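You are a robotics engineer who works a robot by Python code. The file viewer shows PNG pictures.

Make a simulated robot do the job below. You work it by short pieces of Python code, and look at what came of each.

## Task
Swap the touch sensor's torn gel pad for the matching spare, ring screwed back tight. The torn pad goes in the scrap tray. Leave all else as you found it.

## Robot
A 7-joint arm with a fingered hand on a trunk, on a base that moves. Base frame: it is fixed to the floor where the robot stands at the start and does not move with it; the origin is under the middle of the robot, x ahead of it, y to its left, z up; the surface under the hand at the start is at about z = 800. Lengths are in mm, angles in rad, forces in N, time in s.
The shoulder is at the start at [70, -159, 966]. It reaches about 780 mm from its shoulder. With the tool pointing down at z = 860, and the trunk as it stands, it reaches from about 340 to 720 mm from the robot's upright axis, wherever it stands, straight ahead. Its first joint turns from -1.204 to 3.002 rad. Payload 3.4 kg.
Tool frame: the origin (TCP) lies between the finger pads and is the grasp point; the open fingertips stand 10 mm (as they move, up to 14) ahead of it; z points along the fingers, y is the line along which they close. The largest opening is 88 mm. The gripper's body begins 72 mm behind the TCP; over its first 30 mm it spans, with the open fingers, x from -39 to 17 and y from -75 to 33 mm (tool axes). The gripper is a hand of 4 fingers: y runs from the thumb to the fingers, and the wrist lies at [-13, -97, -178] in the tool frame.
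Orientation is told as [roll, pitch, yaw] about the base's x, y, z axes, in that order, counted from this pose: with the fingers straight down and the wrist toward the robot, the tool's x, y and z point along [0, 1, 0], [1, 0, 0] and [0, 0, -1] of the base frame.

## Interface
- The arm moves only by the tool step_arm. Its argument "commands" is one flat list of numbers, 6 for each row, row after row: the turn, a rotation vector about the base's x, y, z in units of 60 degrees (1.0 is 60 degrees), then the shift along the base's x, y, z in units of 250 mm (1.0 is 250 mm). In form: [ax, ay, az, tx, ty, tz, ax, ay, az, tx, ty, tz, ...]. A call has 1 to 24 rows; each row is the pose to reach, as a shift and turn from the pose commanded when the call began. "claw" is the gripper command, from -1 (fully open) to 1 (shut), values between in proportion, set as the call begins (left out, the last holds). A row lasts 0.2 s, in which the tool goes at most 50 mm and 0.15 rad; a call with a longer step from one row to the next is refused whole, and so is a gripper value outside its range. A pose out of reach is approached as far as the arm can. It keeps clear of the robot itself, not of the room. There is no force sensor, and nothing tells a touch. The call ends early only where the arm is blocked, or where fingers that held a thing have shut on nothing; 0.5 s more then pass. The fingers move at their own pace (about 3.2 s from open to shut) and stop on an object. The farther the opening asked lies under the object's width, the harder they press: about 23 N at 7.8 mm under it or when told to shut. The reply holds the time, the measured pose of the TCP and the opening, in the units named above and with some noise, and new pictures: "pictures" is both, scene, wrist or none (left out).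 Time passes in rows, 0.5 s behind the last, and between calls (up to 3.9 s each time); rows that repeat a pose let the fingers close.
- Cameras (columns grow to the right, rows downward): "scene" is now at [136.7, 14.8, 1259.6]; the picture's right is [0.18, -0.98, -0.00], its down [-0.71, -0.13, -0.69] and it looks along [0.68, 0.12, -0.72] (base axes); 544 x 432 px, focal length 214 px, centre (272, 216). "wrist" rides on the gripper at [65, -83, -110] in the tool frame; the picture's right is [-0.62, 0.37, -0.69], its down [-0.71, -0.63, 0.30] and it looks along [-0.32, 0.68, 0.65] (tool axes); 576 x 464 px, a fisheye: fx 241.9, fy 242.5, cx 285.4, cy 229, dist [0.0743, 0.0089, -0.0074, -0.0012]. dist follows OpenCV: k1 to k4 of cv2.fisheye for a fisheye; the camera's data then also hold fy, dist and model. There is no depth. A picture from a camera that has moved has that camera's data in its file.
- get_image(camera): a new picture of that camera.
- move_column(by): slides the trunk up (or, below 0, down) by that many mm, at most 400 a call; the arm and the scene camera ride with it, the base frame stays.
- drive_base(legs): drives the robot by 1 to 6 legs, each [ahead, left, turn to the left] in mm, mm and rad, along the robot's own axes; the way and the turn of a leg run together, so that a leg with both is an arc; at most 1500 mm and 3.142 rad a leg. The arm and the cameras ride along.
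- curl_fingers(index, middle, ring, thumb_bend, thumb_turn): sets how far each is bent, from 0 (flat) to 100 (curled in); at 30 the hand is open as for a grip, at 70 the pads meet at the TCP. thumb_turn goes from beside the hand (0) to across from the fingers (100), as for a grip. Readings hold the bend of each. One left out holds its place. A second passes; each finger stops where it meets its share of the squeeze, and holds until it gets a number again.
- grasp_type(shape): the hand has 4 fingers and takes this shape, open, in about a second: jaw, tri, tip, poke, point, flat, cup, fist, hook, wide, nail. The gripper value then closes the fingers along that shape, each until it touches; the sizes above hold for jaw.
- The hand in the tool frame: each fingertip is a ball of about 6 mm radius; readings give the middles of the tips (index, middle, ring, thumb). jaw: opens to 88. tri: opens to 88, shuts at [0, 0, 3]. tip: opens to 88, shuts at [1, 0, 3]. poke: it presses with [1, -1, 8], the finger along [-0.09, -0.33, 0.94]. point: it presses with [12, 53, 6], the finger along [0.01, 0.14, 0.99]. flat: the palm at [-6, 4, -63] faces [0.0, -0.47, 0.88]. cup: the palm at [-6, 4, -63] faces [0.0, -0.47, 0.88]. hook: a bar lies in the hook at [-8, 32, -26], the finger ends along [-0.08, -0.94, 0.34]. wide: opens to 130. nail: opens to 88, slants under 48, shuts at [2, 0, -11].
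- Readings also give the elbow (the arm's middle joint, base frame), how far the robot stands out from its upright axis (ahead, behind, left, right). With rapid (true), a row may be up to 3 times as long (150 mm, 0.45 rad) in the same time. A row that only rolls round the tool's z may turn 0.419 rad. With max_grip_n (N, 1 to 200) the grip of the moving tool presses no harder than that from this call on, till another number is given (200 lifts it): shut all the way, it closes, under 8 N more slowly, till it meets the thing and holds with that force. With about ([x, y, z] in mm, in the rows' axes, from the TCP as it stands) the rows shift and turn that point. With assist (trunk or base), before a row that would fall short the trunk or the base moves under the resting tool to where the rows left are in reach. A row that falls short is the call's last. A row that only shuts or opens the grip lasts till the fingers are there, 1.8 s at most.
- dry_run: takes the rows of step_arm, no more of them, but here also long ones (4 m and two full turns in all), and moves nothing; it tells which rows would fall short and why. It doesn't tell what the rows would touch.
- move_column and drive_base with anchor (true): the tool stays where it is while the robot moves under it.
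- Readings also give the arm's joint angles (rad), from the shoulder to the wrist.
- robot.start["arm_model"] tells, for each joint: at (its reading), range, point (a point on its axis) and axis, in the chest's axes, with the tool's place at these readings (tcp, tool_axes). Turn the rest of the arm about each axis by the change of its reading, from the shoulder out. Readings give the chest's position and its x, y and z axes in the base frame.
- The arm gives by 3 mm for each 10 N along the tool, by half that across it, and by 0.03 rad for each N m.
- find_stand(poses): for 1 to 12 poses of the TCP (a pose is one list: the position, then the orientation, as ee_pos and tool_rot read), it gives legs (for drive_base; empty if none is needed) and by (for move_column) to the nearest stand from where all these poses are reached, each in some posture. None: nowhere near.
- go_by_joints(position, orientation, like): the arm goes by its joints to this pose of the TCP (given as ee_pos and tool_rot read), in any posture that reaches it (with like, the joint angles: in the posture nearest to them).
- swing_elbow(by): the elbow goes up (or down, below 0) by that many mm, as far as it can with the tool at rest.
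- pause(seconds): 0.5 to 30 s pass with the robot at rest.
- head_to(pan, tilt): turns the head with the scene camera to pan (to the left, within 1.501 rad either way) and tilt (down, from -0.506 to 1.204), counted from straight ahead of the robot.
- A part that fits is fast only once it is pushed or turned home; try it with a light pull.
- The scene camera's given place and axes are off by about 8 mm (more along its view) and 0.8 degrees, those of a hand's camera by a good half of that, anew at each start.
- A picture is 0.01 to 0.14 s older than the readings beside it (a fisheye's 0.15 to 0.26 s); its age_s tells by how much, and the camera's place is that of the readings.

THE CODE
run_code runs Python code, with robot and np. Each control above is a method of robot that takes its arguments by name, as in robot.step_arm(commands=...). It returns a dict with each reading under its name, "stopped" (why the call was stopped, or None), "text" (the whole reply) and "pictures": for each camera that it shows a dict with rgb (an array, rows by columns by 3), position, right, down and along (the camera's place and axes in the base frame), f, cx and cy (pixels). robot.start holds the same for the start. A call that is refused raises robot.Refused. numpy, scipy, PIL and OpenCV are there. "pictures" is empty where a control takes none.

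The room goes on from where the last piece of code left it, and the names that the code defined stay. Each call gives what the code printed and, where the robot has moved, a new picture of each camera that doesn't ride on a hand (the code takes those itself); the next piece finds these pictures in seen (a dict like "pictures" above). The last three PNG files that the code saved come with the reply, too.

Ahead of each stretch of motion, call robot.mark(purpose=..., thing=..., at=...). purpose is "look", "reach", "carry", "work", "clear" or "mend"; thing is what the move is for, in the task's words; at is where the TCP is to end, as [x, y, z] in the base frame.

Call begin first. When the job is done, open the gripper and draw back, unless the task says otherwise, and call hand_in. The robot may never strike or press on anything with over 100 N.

Request:
begin()

```text
The code runs in /workdir/runs/start0.
t: 0.0
ee_pos: [441.3, 121.4, 1086.2]
tool_rot: [0.0, 0.0, 0.001]
width: 87.5
shape: jaw
bend: [30.0, 30.0, 30.0, 30.0, 97.0]
fingertips: [[5.1, 49.0, 2.0], [-9.2, 50.1, 3.0], [-23.0, 49.8, 0.2], [0.4, -49.6, 1.1]]
joint angles: [2.501, 0.087, 1.438, 1.325, 1.873, 1.538, -1.929]
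elbow: [239.4, -154.5, 1188.4]
trunk travel left (down, up): [-589.0, 251.0]
robot x, y, heading: [-0.2, -0.8, -0.004]
stands out: [505.0, 225.0, 226.0, 226.0]
chest position: [1.2, -0.8, 965.9]
chest axes: [[1.0, 0.0, -0.0005], [0.0, 1.0, 0.0004], [0.0005, -0.0004, 1.0]]
head pan, tilt: [0.176, 0.808]
at 0 s; pictures: scene
```

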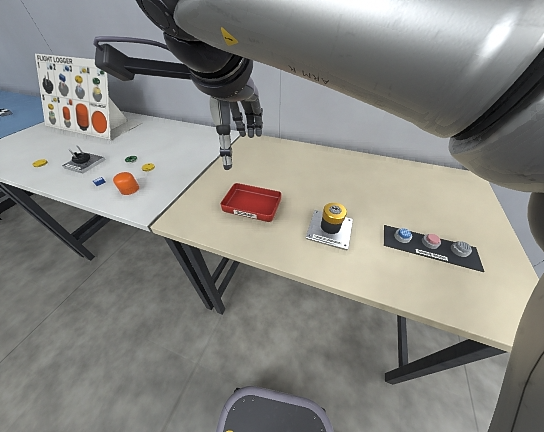

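```python
from PIL import Image
import cv2
print(robot.start.keys())
print(robot.start['arm_model'])
s=robot.get_image(camera='scene'); w=robot.get_image(camera='wrist')
print(s['text']); print(w['text'])
S=s['pictures']['scene']; W=w['pictures']['wrist']
for P in (S,W): print({k:v for k,v in P.items() if k!='rgb'})
def crop(P,box,sc,name):
    im=Image.fromarray(P['rgb']).crop(box); im=im.resize((int(im.width*sc),int(im.height*sc)),Image.BICUBIC); im.save(name)
crop(S,(290,180,500,290),6,'a.png')
crop(W,(0,0,576,464),2,'b.png')
crop(S,(0,0,544,432),2,'c.png')
```

```text
dict_keys(['stopped', 'text', 't', 'ee_pos', 'tool_rot', 'width', 'shape', 'bend', 'fingertips', 'joint angles', 'elbow', 'trunk travel left (down, up)', 'robot x, y, heading', 'stands out', 'chest position', 'chest axes', 'head pan, tilt', 'pictures', 'arm_model'])
{'at': [2.50106, 0.08657, 1.43728, 1.32418, 1.87204, 1.53833, -1.92789], 'range': [[-1.15192, 2.96706], [-0.40143, 2.56563], [-2.56563, 2.56563], [0.03491, 2.51327], [-2.86234, 2.86234], [-2.00713, 2.00713], [-3.00197, 3.00197]], 'point': [[69.6, -91.8, 0.3], [69.6, -158.4, 0.4], [119.5, -165.6, 67.4], [240.5, -154.3, 223.6], [283.8, -76.0, 263.0], [343.1, 110.2, 299.6], [376.2, 110.2, 255.7]], 'axis': [[0.0, -1.0, 0.0004], [0.8021, -0.0002, -0.5973], [0.595, -0.0861, 0.7991], [-0.788, 0.1328, 0.6011], [0.2983, 0.9365, 0.1842], [-0.748, 0.3493, -0.5643], [0.6022, -0.0002, -0.7984]], 'slides': [False, False, False, False, False, False, False], 'tcp': [440.0, 122.7, 121.8], 'tool_axes': [[-0.0001, 1.0, -0.0003], [1.0, 0.0001, 0.0004], [0.0004, -0.0003, -1.0]]}
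taken
taken
{'position': array([ 136.7,   14.8, 1259.6]), 'right': array([ 1.754e-01, -9.845e-01, -5.000e-04]), 'down': array([-0.7125, -0.1266, -0.6902]), 'along': array([ 0.6794,  0.1214, -0.7236]), 'f': 214.4, 'cx': 272.0, 'cy': 216.0, 'age_s': 0.03}
{'position': array([ 356.8,  187.5, 1195.2]), 'right': array([ 0.3692, -0.62  ,  0.6924]), 'down': array([-0.6293, -0.7149, -0.3047]), 'along': array([ 0.6838, -0.3232, -0.6541]), 'f': 241.9, 'cx': 285.4, 'cy': 229.0, 'fy': 242.5, 'dist': array([ 0.0743,  0.0089, -0.0074, -0.0012]), 'model': 'fisheye', 'age_s': 0.199}
at 0 s; pictures: a.png, b.png, c.png
```

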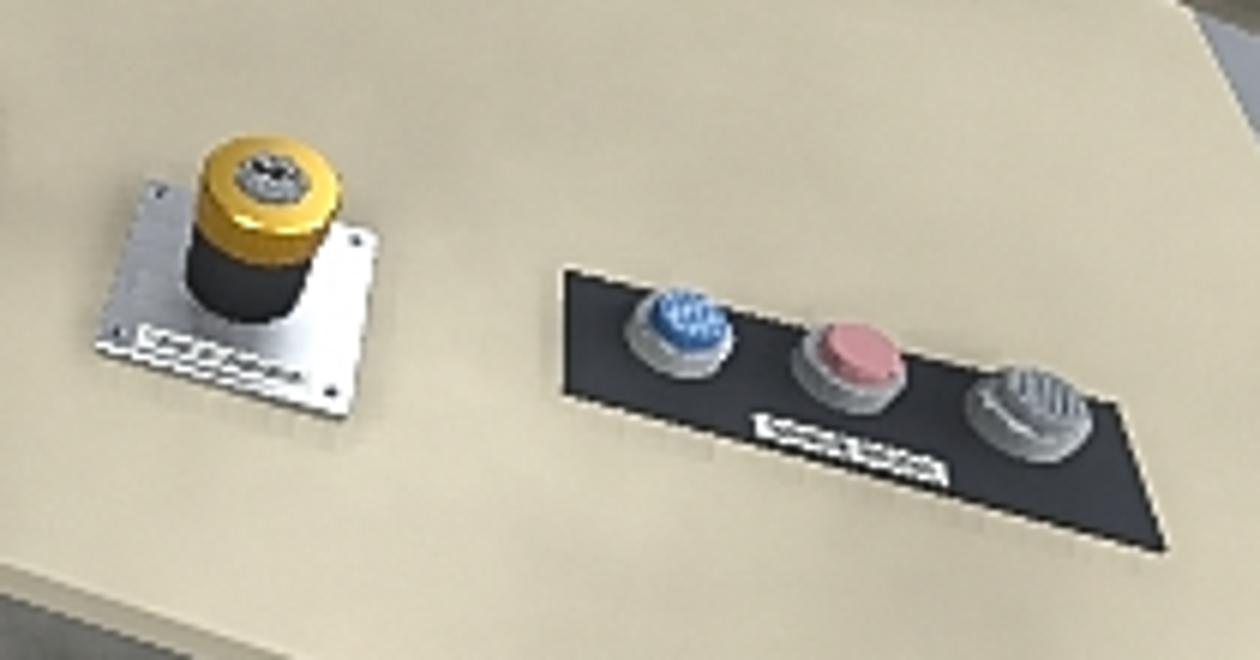

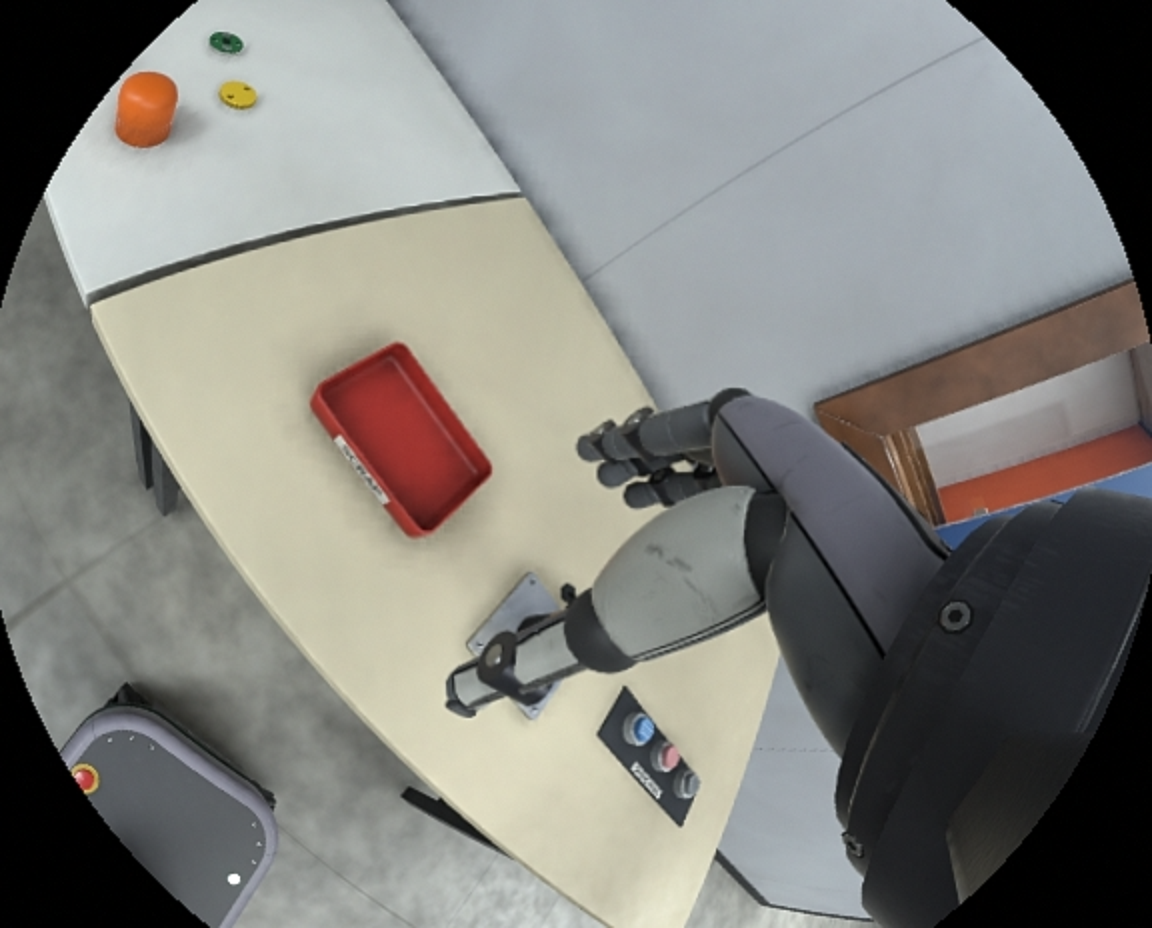

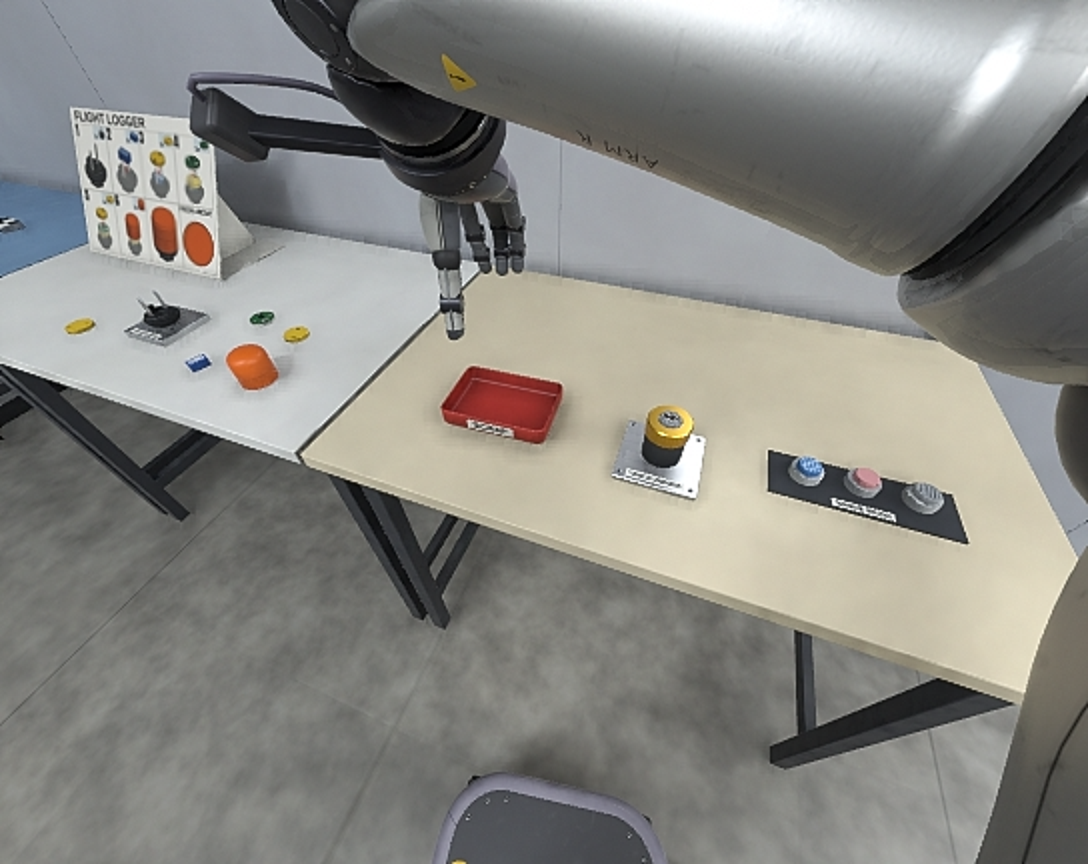

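```python
from scipy.spatial.transform import Rotation as Rot
def ray(P,u,v):
    if P.get('model')=='fisheye':
        K=np.array([[P['f'],0,P['cx']],[0,P['fy'],P['cy']],[0,0,1.]])
        x,y=cv2.fisheye.undistortPoints(np.array([[[u,v]]],float),K,np.array(P['dist'],float))[0,0]
    else:
        x=(u-P['cx'])/P['f']; y=(v-P['cy'])/P['f']
    d=x*np.array(P['right'])+y*np.array(P['down'])+np.array(P['along'])
    return np.array(P['position'],float),d/np.linalg.norm(d)
def onz(P,u,v,z):
    o,d=ray(P,u,v); return o+d*(z-o[2])/d[2]
def proj(P,X):
    X=np.atleast_2d(np.array(X,float))-np.array(P['position'])
    c=np.stack([X@np.array(P['right']),X@np.array(P['down']),X@np.array(P['along'])],1)
    if P.get('model')=='fisheye':
        r=np.hypot(c[:,0],c[:,1]); th=np.arctan2(r,c[:,2]); k=P['dist']
        td=th*(1+k[0]*th**2+k[1]*th**4+k[2]*th**6+k[3]*th**8)
        return np.stack([P['cx']+P['f']*td*c[:,0]/r,P['cy']+P['fy']*td*c[:,1]/r],1)
    return np.stack([P['cx']+P['f']*c[:,0]/c[:,2],P['cy']+P['f']*c[:,1]/c[:,2]],1)
def tri(obs):
    A=np.zeros((3,3));b=np.zeros(3);rs=[ray(*o) for o in obs]
    for o,d in rs:
        M=np.eye(3)-np.outer(d,d);A+=M;b+=M@o
    X=np.linalg.solve(A,b)
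    return X,[round(float(np.linalg.norm(np.cross(X-o,d))),1) for o,d in rs]
np.set_printoptions(precision=2,suppress=True)
def avg(cam,n=8):
    L=[robot.get_image(camera=cam)['pictures'][cam] for i in range(n)]
    P=dict(L[-1]); P['rgb']=np.mean([l['rgb'].astype(float) for l in L],0).round().astype(np.uint8)
    for k in ('position','right','down','along'): P[k]=np.mean([l[k] for l in L],0)
    return P
S0=avg('scene');W0=avg('wrist')
crop(S0,(295,190,365,255),14,'a.png')
crop(S0,(375,215,495,280),10,'b.png')
crop(W0,(220,270,370,420),7,'c.png')
a=lambda x,y:(290+x/6-.5,180+y/6-.5)
for n,p in dict(pl1=(95,348),pl2=(349,415),pl3=(378,232),pl4=(150,180),m1=(565,270),m2=(565,393),m3=(1166,550),m4=(1118,403),blue=(680,345),pink=(850,378),grey=(1028,425)).items(): print(n,onz(S,*a(*p),800))
print(tri([(S,*a(565,270)),(W,625/2,687/2)]),tri([(S,*a(565,393)),(W,598/2,733/2)]),tri([(S,*a(1166,550)),(W,682/2,826/2)]),tri([(S,*a(150,180)),(W,531/2,572/2)]))
print(robot.get_image(camera='scene').get('t'))
```

```text
pl1 [504.91 -10.91 800.  ]
pl2 [ 487.52 -121.23  800.  ]
pl3 [ 600.89 -142.13  800.  ]
pl4 [617.88 -30.92 800.  ]
m1 [ 590.97 -227.71  800.  ]
m2 [ 515.97 -214.93  800.  ]
m3 [ 477.88 -435.73  800.  ]
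m4 [ 552.42 -450.32  800.  ]
blue [ 552.83 -270.75  800.  ]
pink [ 546.48 -340.21  800.  ]
grey [ 533.09 -407.03  800.  ]
(array([ 580.01, -221.4 ,  807.14]), [3.1, 3.1]) (array([ 516.02, -214.69,  797.2 ]), [2.0, 2.0]) (array([ 474.65, -432.59,  798.06]), [4.4, 4.4]) (array([602.85, -28.95, 812.9 ]), [1.2, 1.2])
None
at 0 s; pictures: a.png, b.png, c.png
```

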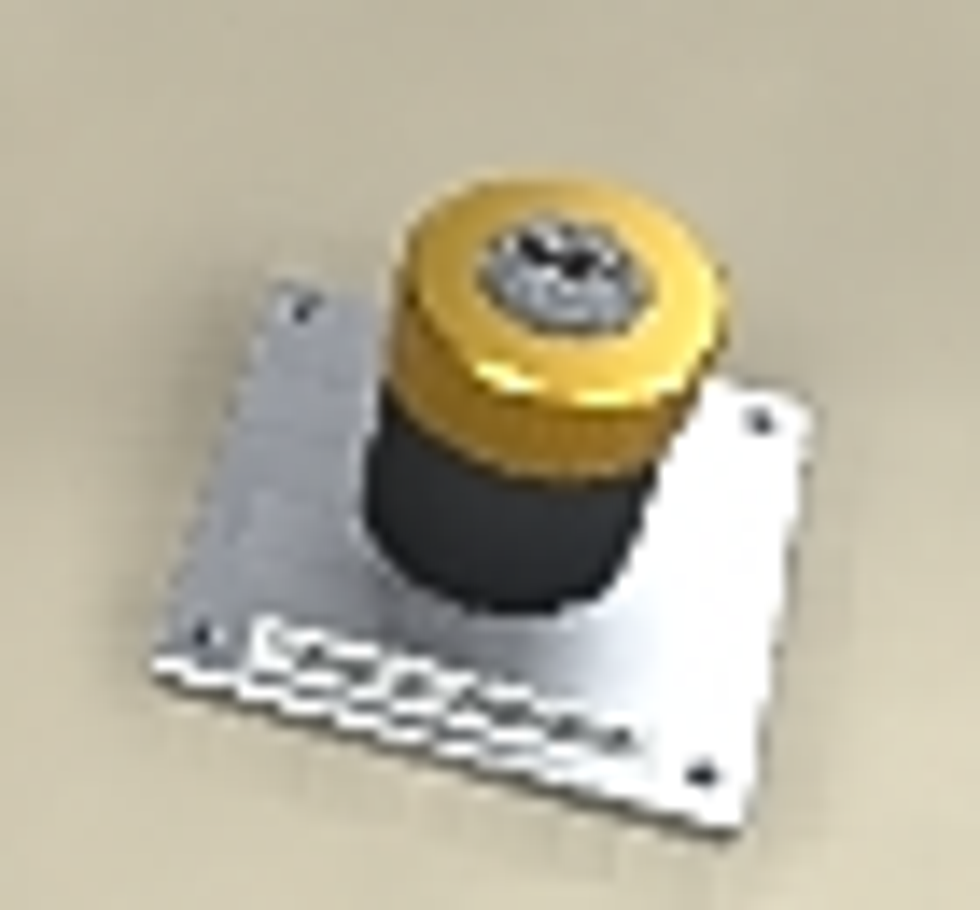

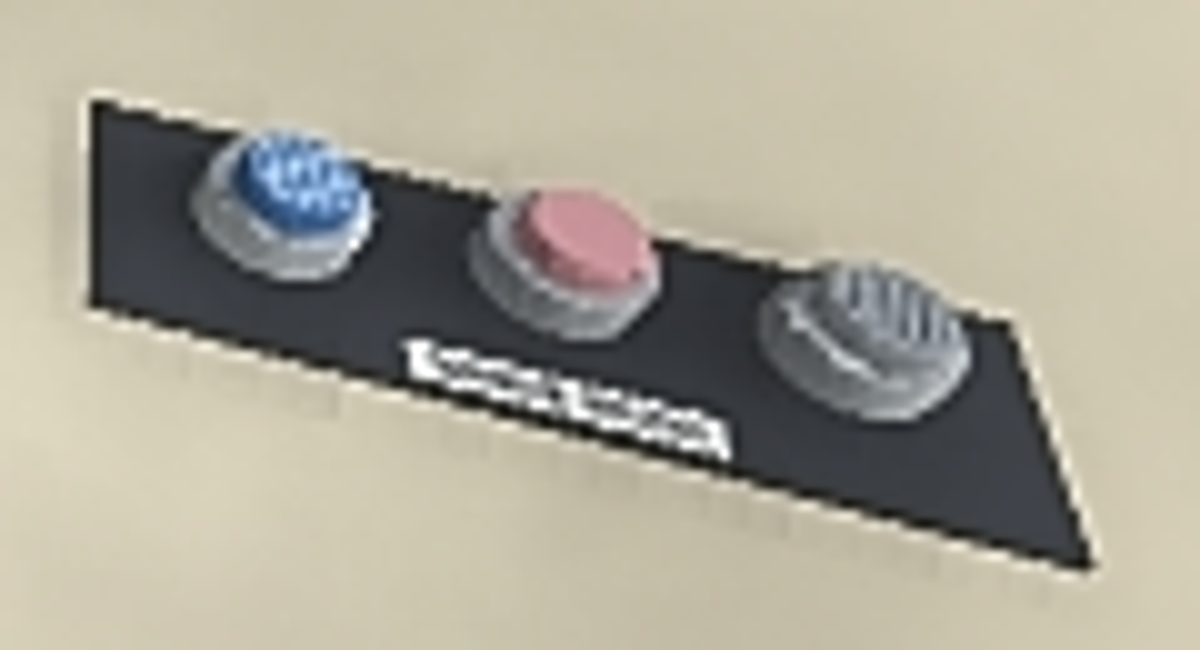

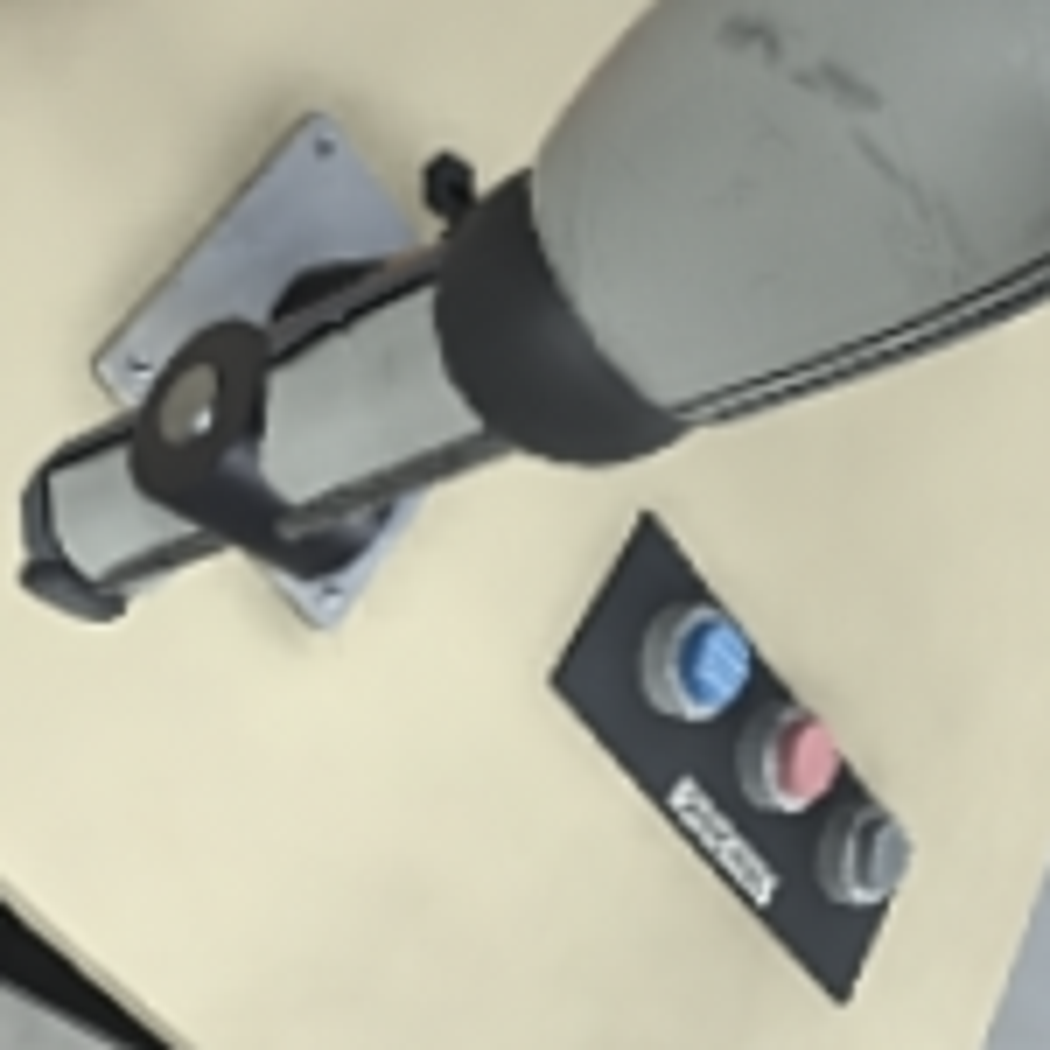

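```python
b=lambda x,y:(295+x/14-.5,190+y/14-.5)
for z in (850,860,870,880): print(z,onz(S0,*b(565,280),z),np.linalg.norm(onz(S0,*b(402,275),z)-onz(S0,*b(728,305),z)))
for n,p in dict(a=(305,305),b=(762,420),c=(702,773),d=(205,635)).items(): print(n,onz(S0,*b(*p),805))
c=lambda x,y:(220+x/7-.5,270+y/7-.5)
print(tri([(S0,*b(305,305)),(W0,*c(323,147))]),tri([(S0,*b(205,635)),(W0,*c(138,366))]),tri([(S0,*b(702,773)),(W0,*c(330,597))]))
R0=np.array([[0,1,0],[1,0,0],[0,0,-1.]]).T
def Rof(rpy): return Rot.from_euler('xyz',rpy)
cmd={'p':np.array(robot.start['ee_pos'],float),'r':Rof([0,0,0])}
def rows_of(poses,base=None):
    base=base or cmd; out=[]
    for p,r in poses:
        out+=list((r*base['r'].inv()).as_rotvec()/(np.pi/3))+list((np.array(p,float)-base['p'])/250)
    return [float(x) for x in out]
for sg in (1,-1):
    poses=[([548,-75,950],Rof([0,0,0])),([548,-75,860],Rof([0,0,0]))]+[([548,-75,860],Rof([0,0,sg*0.2*i])) for i in range(1,16)]
    print(robot.dry_run(commands=rows_of(poses))['text'])
```

```text
850 [575.21 -80.43 850.  ] 61.96638228368383
860 [564.5 -78.1 860. ] 60.45353115371106
870 [553.8  -75.78 870.  ] 58.940680023738324
880 [543.09 -73.45 880.  ] 57.42782889376556
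a [605.91 -36.   805.  ]
b [ 588.61 -129.87  805.  ]
c [ 495.05 -112.81  805.  ]
d [511.74 -20.14 805.  ]
(array([595.09, -34.14, 813.63]), [1.5, 1.5]) (array([508.93, -19.38, 807.2 ]), [0.9, 0.9]) (array([ 491.68, -110.81,  806.05]), [2.4, 2.4])
would fall short: row 6, 7, 8, 9, 10, 11, 12, 13, 14, 15, 16, 17 (row 6: joint 7 at its end (1 is at the shoulder); short by 0.0 mm and 0.07 rad; no clear posture reaches the last pose from here; it does with the base 100.0 mm ahead and 0.0 to the left; it does with the tool turned by [-0.07, -0.524, 0.0] rad about the base axes; with assist the robot looks for a place from which the rows are in reach)
fingertips at the last pose, as now bent (base frame): [[498.0, -72.0, 859.0], [499.0, -58.0, 858.0], [501.0, -44.0, 861.0], [597.0, -81.0, 860.0]]
would fall short: row 15, 16, 17 (row 15: joint 5, 6 at its end (1 is at the shoulder); short by 0.0 mm and 0.209 rad; no clear posture reaches the last pose from here; it does with the base 100.0 mm ahead and 0.0 to the left; it does with the tool turned by [0.07, -0.524, 0.0] rad about the base axes; with assist the robot looks for a place from which the rows are in reach)
fingertips at the last pose, as now bent (base frame): [[499.0, -86.0, 859.0], [496.0, -72.0, 858.0], [494.0, -58.0, 861.0], [597.0, -67.0, 860.0]]
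at 0 s; pictures: scene
```

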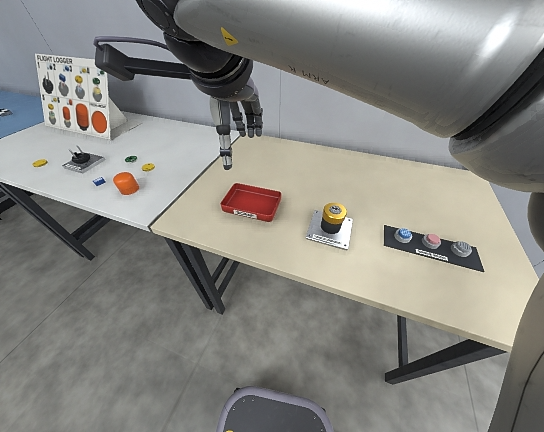

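```python
from scipy.spatial.transform import Slerp
from scipy.interpolate import PchipInterpolator
cmd['yaw']=0.
last={}
def show(r):
    print({k:r[k] for k in ('stopped','t','ee_pos','tool_rot','width','bend','fingertips','joint angles') if k in r})
def plan(wps,vmax=40,wmax=0.13,ease=True):
    # wps: list of [x,y,z,yaw]; smooth path through them
    Q=np.array([list(cmd['p'])+[cmd['yaw']]]+[list(w) for w in wps],float)
    def cost(D): return np.maximum(np.linalg.norm(D[:,:3],axis=1)/vmax,np.abs(D[:,3])/wmax)
    s=np.r_[0,np.cumsum(np.maximum(cost(np.diff(Q,axis=0)),1e-3))]
    F=PchipInterpolator(s,Q)(np.linspace(0,s[-1],600))
    L=np.r_[0,np.cumsum(cost(np.diff(F,axis=0))+1e-9)]
    n=max(1,int(np.ceil(L[-1]+(1 if ease else 0)-1e-4)))
    w=np.ones(n)
    if ease and n>=2: w[0]=w[-1]=.5
    t=np.cumsum(w)/w.sum()*L[-1]
    return np.stack([np.interp(t,L,F[:,i]) for i in range(4)],1)
def run(Q,dry=False,**kw):
    global last
    for i in range(0,len(Q),24):
        q=Q[i:i+24]
        rows=rows_of([(x[:3],Rof([0,0,x[3]])) for x in q])
        if dry: print(robot.dry_run(commands=rows)['text']); return
        r=robot.step_arm(commands=rows,**kw); last=r
        cmd['p']=np.array(q[-1][:3],float);cmd['yaw']=float(q[-1][3]);cmd['r']=Rof([0,0,cmd['yaw']])
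        if r['stopped']: print('STOPPED',r['text']); break
    show(r); return r
def go(wps,vmax=40,wmax=0.13,ease=True,**kw): return run(plan(wps,vmax,wmax,ease),**kw)
def hold(n=1,**kw): return run(np.array([list(cmd['p'])+[cmd['yaw']]]*n),**kw)
views=[]
def look(n=6,cam='wrist'):
    P=avg(cam,n);P['cmd']=(cmd['p'].copy(),cmd['yaw']);P['ee']=(last.get('ee_pos'),last.get('tool_rot'));P['tips']=last.get('fingertips');views.append(P);return P
def around(P,X,h,sc,name):
    u,v=proj(P,X)[0].round().astype(int);box=(u-h,v-h,u+h,v+h);crop(P,box,sc,name);print(name,'box',[int(x) for x in box],'scale',sc)
robot.mark(purpose='reach',thing='ring of the touch sensor',at=[548,-75,864])
go([[525,-50,965,-0.6]])
W1=look()
crop(W1,(0,0,576,464),2,'a.png');around(W1,[548,-75,840],85,6,'b.png')
```

```text
{'stopped': None, 't': 2.7, 'ee_pos': [523.5, -49.7, 966.1], 'tool_rot': [0.005, 0.001, -0.6], 'width': 87.7, 'bend': [30.0, 30.0, 30.0, 30.0, 97.0], 'fingertips': [[5.1, 49.0, 2.0], [-9.2, 50.1, 3.0], [-23.0, 49.8, 0.2], [0.4, -49.6, 1.1]], 'joint angles': [2.398, 0.384, 1.087, 1.621, 1.674, 1.504, -1.48]}
b.png box [135, 190, 305, 360] scale 6
at 3 s; pictures: scene, a.png, b.png
```

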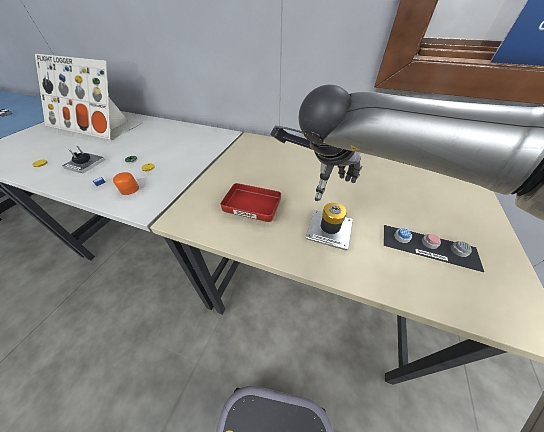

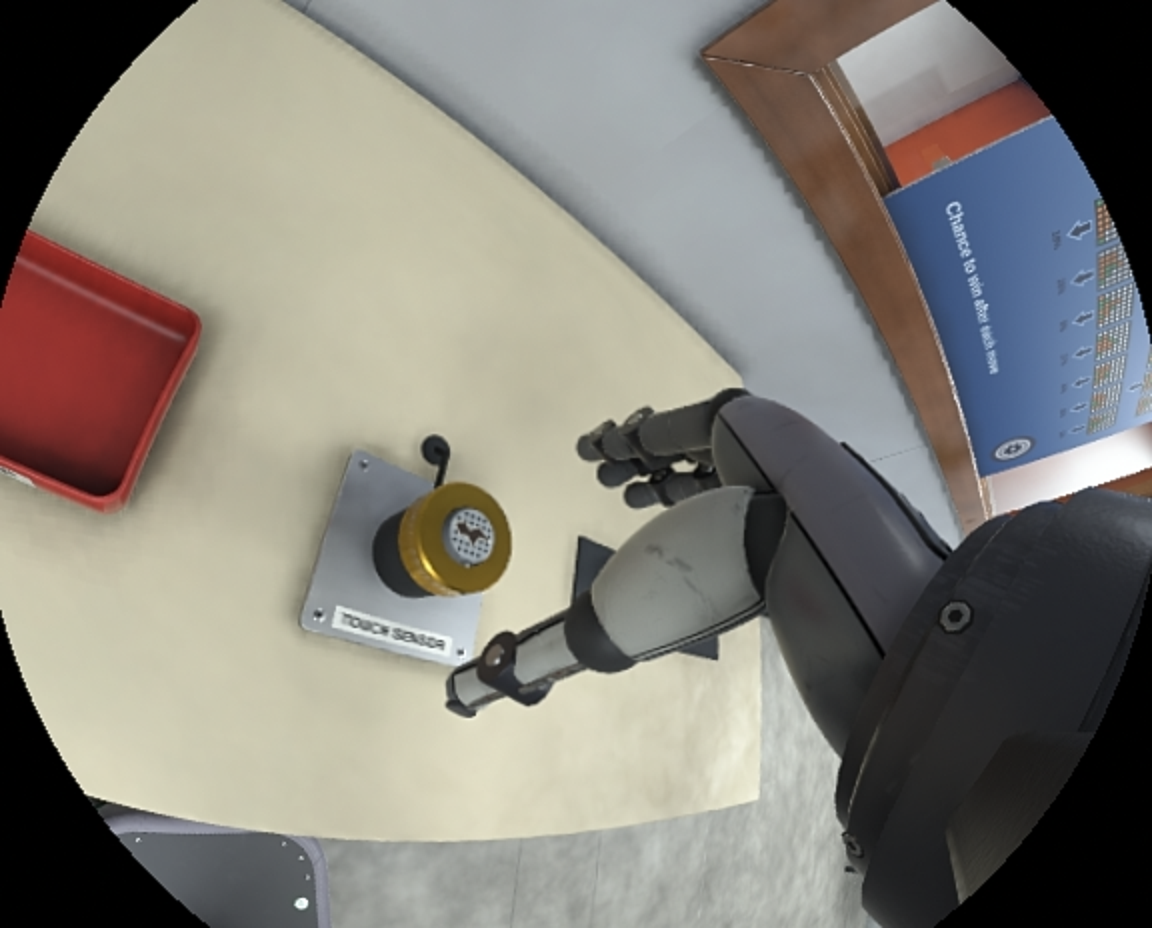

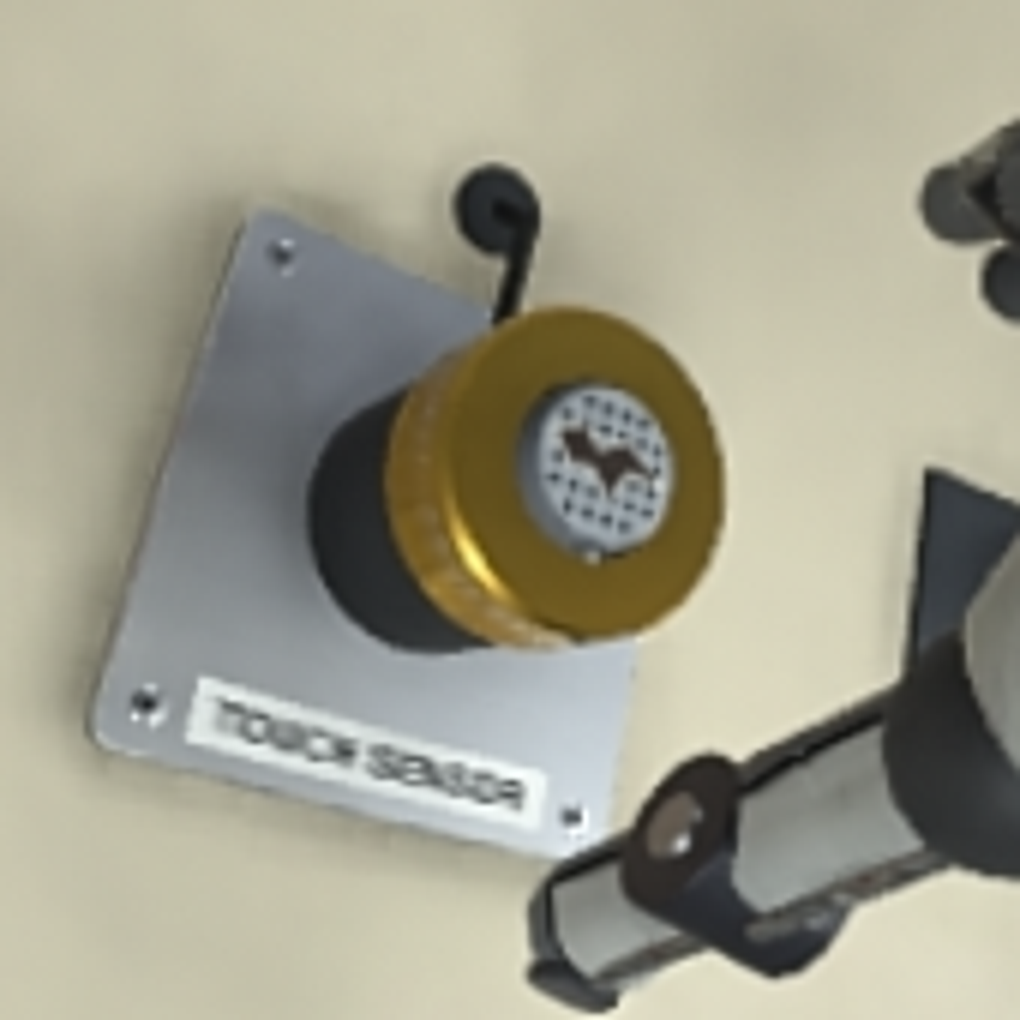

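```python
go([[545,-72,930,-1.45]])
W2=look()
crop(W2,(0,0,576,464),2,'a.png');around(W2,[548,-75,840],100,5,'b.png')
```

```text
{'stopped': None, 't': 5.0, 'ee_pos': [544.4, -71.2, 931.5], 'tool_rot': [-0.002, 0.0, -1.453], 'width': 87.7, 'bend': [30.0, 30.0, 30.0, 30.0, 97.0], 'fingertips': [[5.1, 49.0, 2.0], [-9.2, 50.1, 3.0], [-23.0, 49.8, 0.2], [0.4, -49.6, 1.1]], 'joint angles': [2.272, 0.094, 0.89, 1.182, 1.929, 1.806, -0.953]}
b.png box [110, 183, 310, 383] scale 5
at 5 s; pictures: scene, a.png, b.png
```

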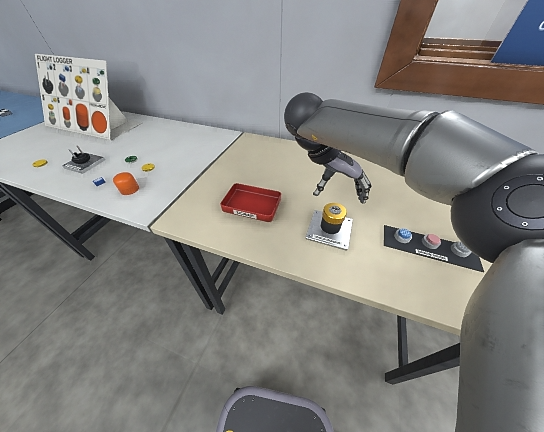

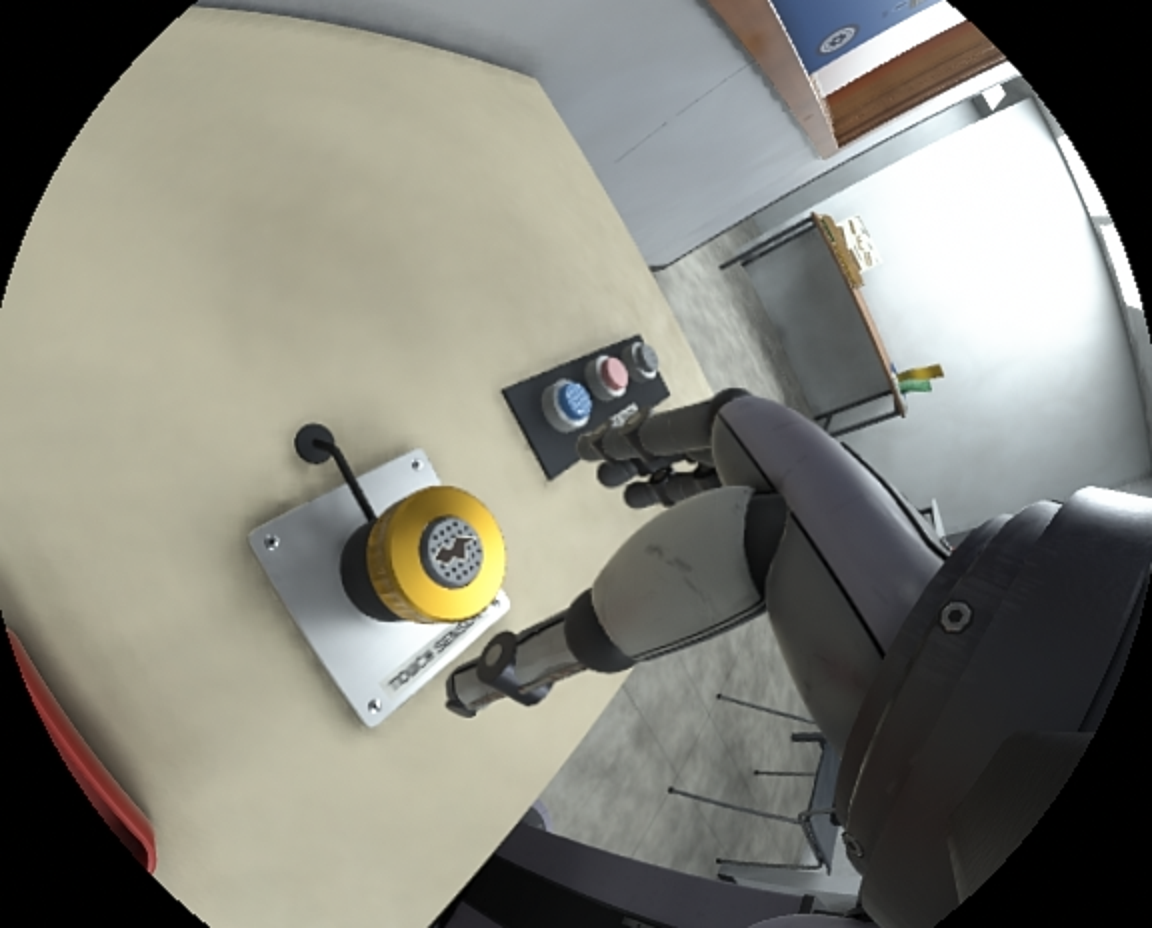

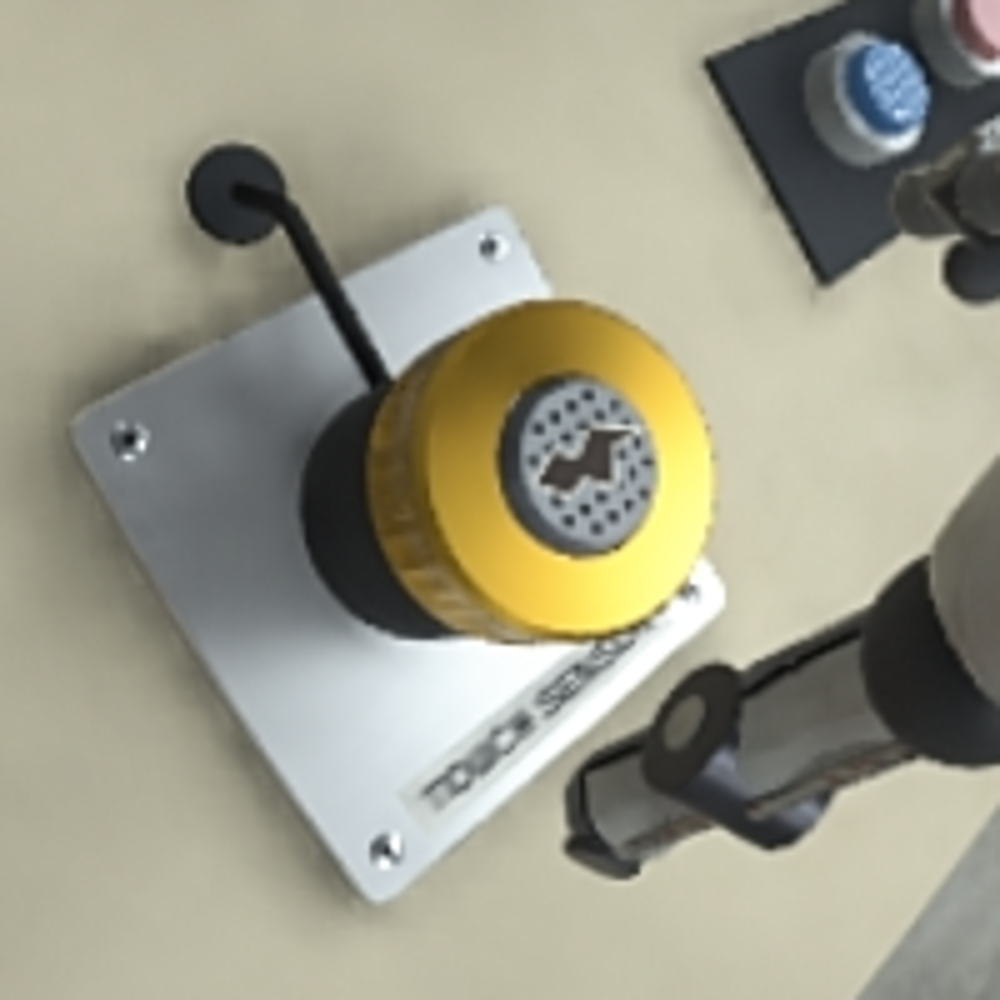

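```python
f1=lambda x,y:(135+x/6-.5,190+y/6-.5); f2=lambda x,y:(110+x/5-.5,183+y/5-.5)
X,e=tri([(W1,*f1(605,463)),(W2,*f2(588,461))]);print(X,e)
print(tri([(W1,*f1(281,254)),(W2,*f2(128,440))]),tri([(W1,*f1(146,703)),(W2,*f2(388,850))]))
go([[548,-75,910,-2.25]],dry=True)
assert X[2]<885
go([[548,-75,910,-2.25]])
last=robot.grasp_type(shape='tri');show(last)
W3=look()
crop(W3,(0,0,576,464),2,'a.png');around(W3,[548,-75,840],100,5,'b.png')
```

```text
[550.75 -74.99 872.62] [0.4, 0.4]
(array([599.38, -38.28, 808.67]), [1.4, 1.4]) (array([510.79, -21.25, 805.93]), [1.5, 1.5])
every row is in reach
fingertips at the last pose, as now bent (base frame): [[520.0, -115.0, 909.0], [509.0, -107.0, 908.0], [498.0, -99.0, 911.0], [579.0, -35.0, 910.0]]
{'stopped': None, 't': 7.2, 'ee_pos': [547.4, -73.6, 913.4], 'tool_rot': [-0.002, 0.003, -2.206], 'width': 87.7, 'bend': [30.0, 30.0, 30.0, 30.0, 97.0], 'fingertips': [[5.1, 49.0, 2.0], [-9.2, 50.1, 3.0], [-23.0, 49.8, 0.2], [0.4, -49.6, 1.1]], 'joint angles': [2.124, -0.311, 0.038, 0.592, 2.855, 2.009, -0.738]}
{'stopped': None, 't': 8.1, 'ee_pos': [547.3, -73.5, 913.3], 'tool_rot': [-0.002, 0.003, -2.206], 'width': 86.4, 'bend': [31.0, 30.0, 92.0, 30.0, 97.0], 'fingertips': [[5.8, 49.4, 2.2], [-6.9, 49.8, 3.0], [-21.4, -6.1, -42.6], [0.4, -49.6, 1.1]], 'joint angles': [2.124, -0.311, 0.038, 0.592, 2.855, 2.009, -0.738]}
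b.png box [118, 183, 318, 383] scale 5
at 8 s; pictures: scene, a.png, b.png
```

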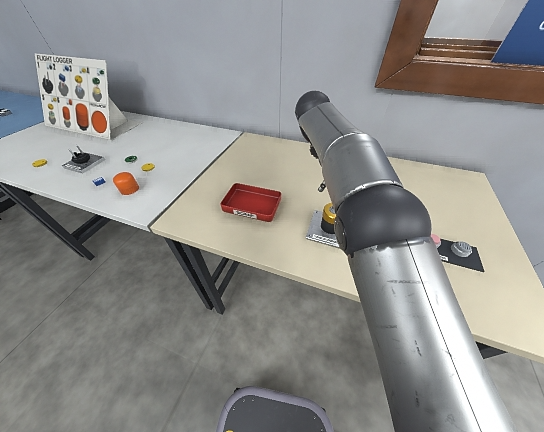

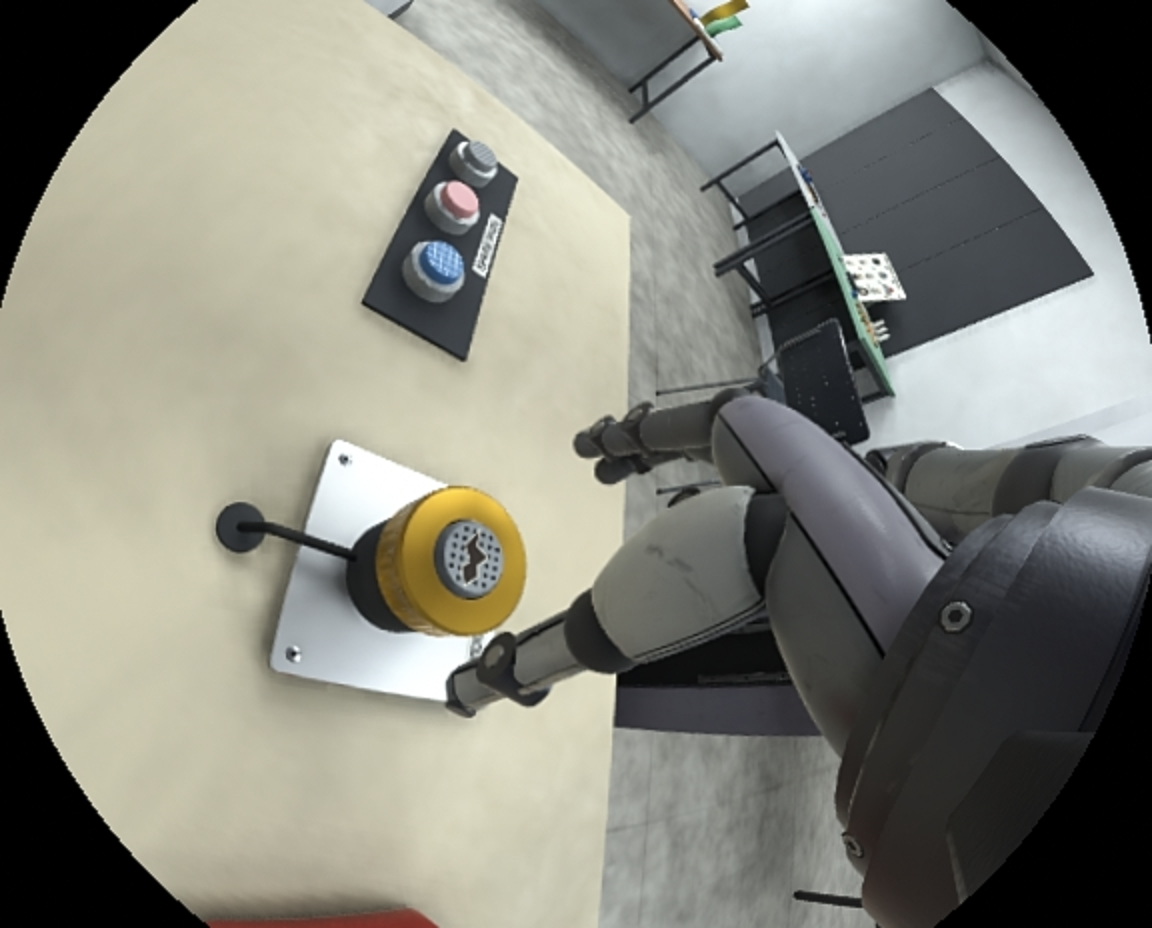

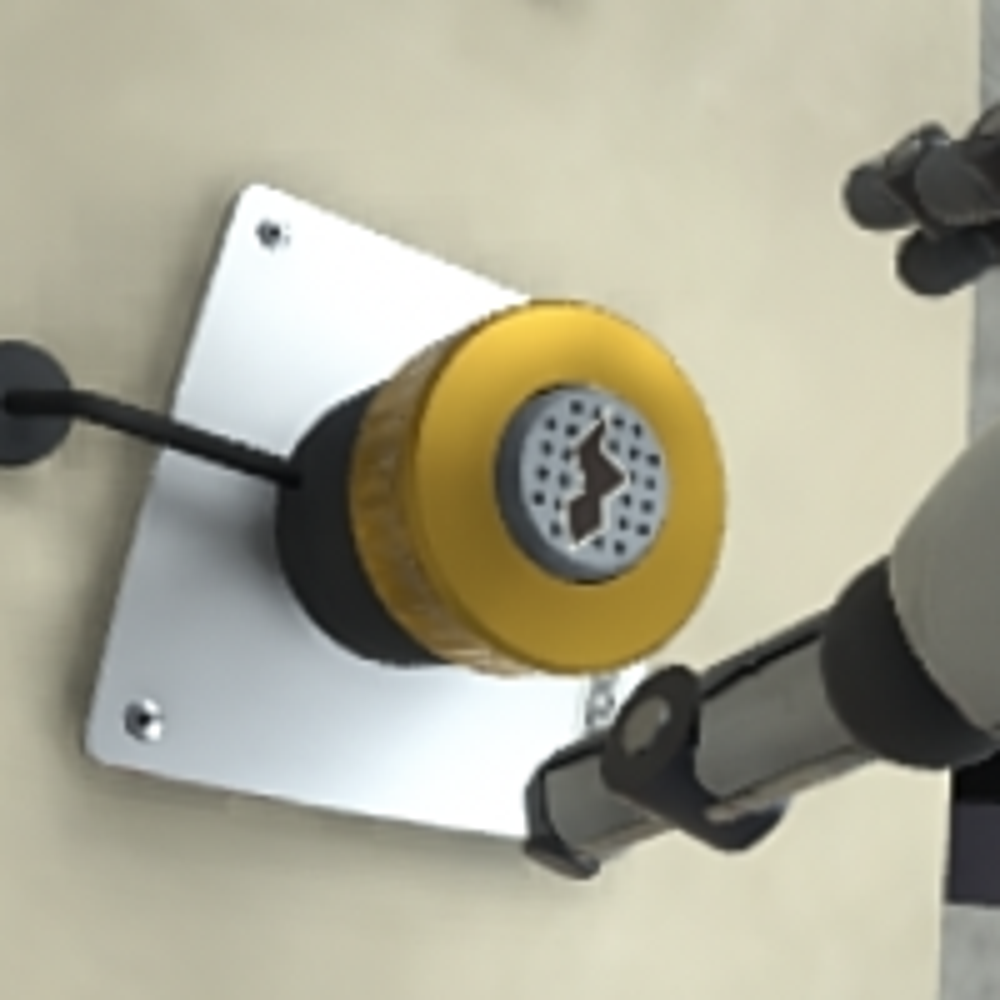

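```python
from scipy.optimize import least_squares
print(robot.dry_run(commands=[0.]*6)['text'])
f3=lambda x,y:(118+x/5-.5,183+y/5-.5); h=lambda x,y:(x/2-.5,y/2-.5)
for P in (W1,W2,W3):
    Rt=Rof(P['ee'][1]).as_matrix()@R0
    print(Rt.T@(P['position']-np.array(P['ee'][0])),(Rt.T@P['right']).round(4).tolist(),(Rt.T@P['down']).round(4).tolist(),(Rt.T@P['along']).round(4).tolist())
crop(W3,(170,55,270,190),7,'a.png');crop(W2,(240,155,345,250),9,'b.png');crop(W3,(270,190,340,260),12,'c.png')
```

```text
every row is in reach
fingertips at the last pose, as now bent (base frame): [[523.0, -117.0, 911.0], [511.0, -110.0, 910.0], [533.0, -56.0, 956.0], [576.0, -33.0, 912.0]]
[  67.27  -83.57 -108.18] [-0.6197, 0.3694, -0.6925] [-0.7148, -0.6302, 0.3036] [-0.3242, 0.6831, 0.6545]
[  64.34  -84.3  -107.43] [-0.6182, 0.3677, -0.6947] [-0.7158, -0.6285, 0.3043] [-0.3247, 0.6854, 0.6518]
[  62.21  -82.99 -106.88] [-0.6208, 0.3678, -0.6925] [-0.7138, -0.6305, 0.305] [-0.3243, 0.6836, 0.6538]
at 8 s; pictures: scene, a.png, b.png, c.png
```

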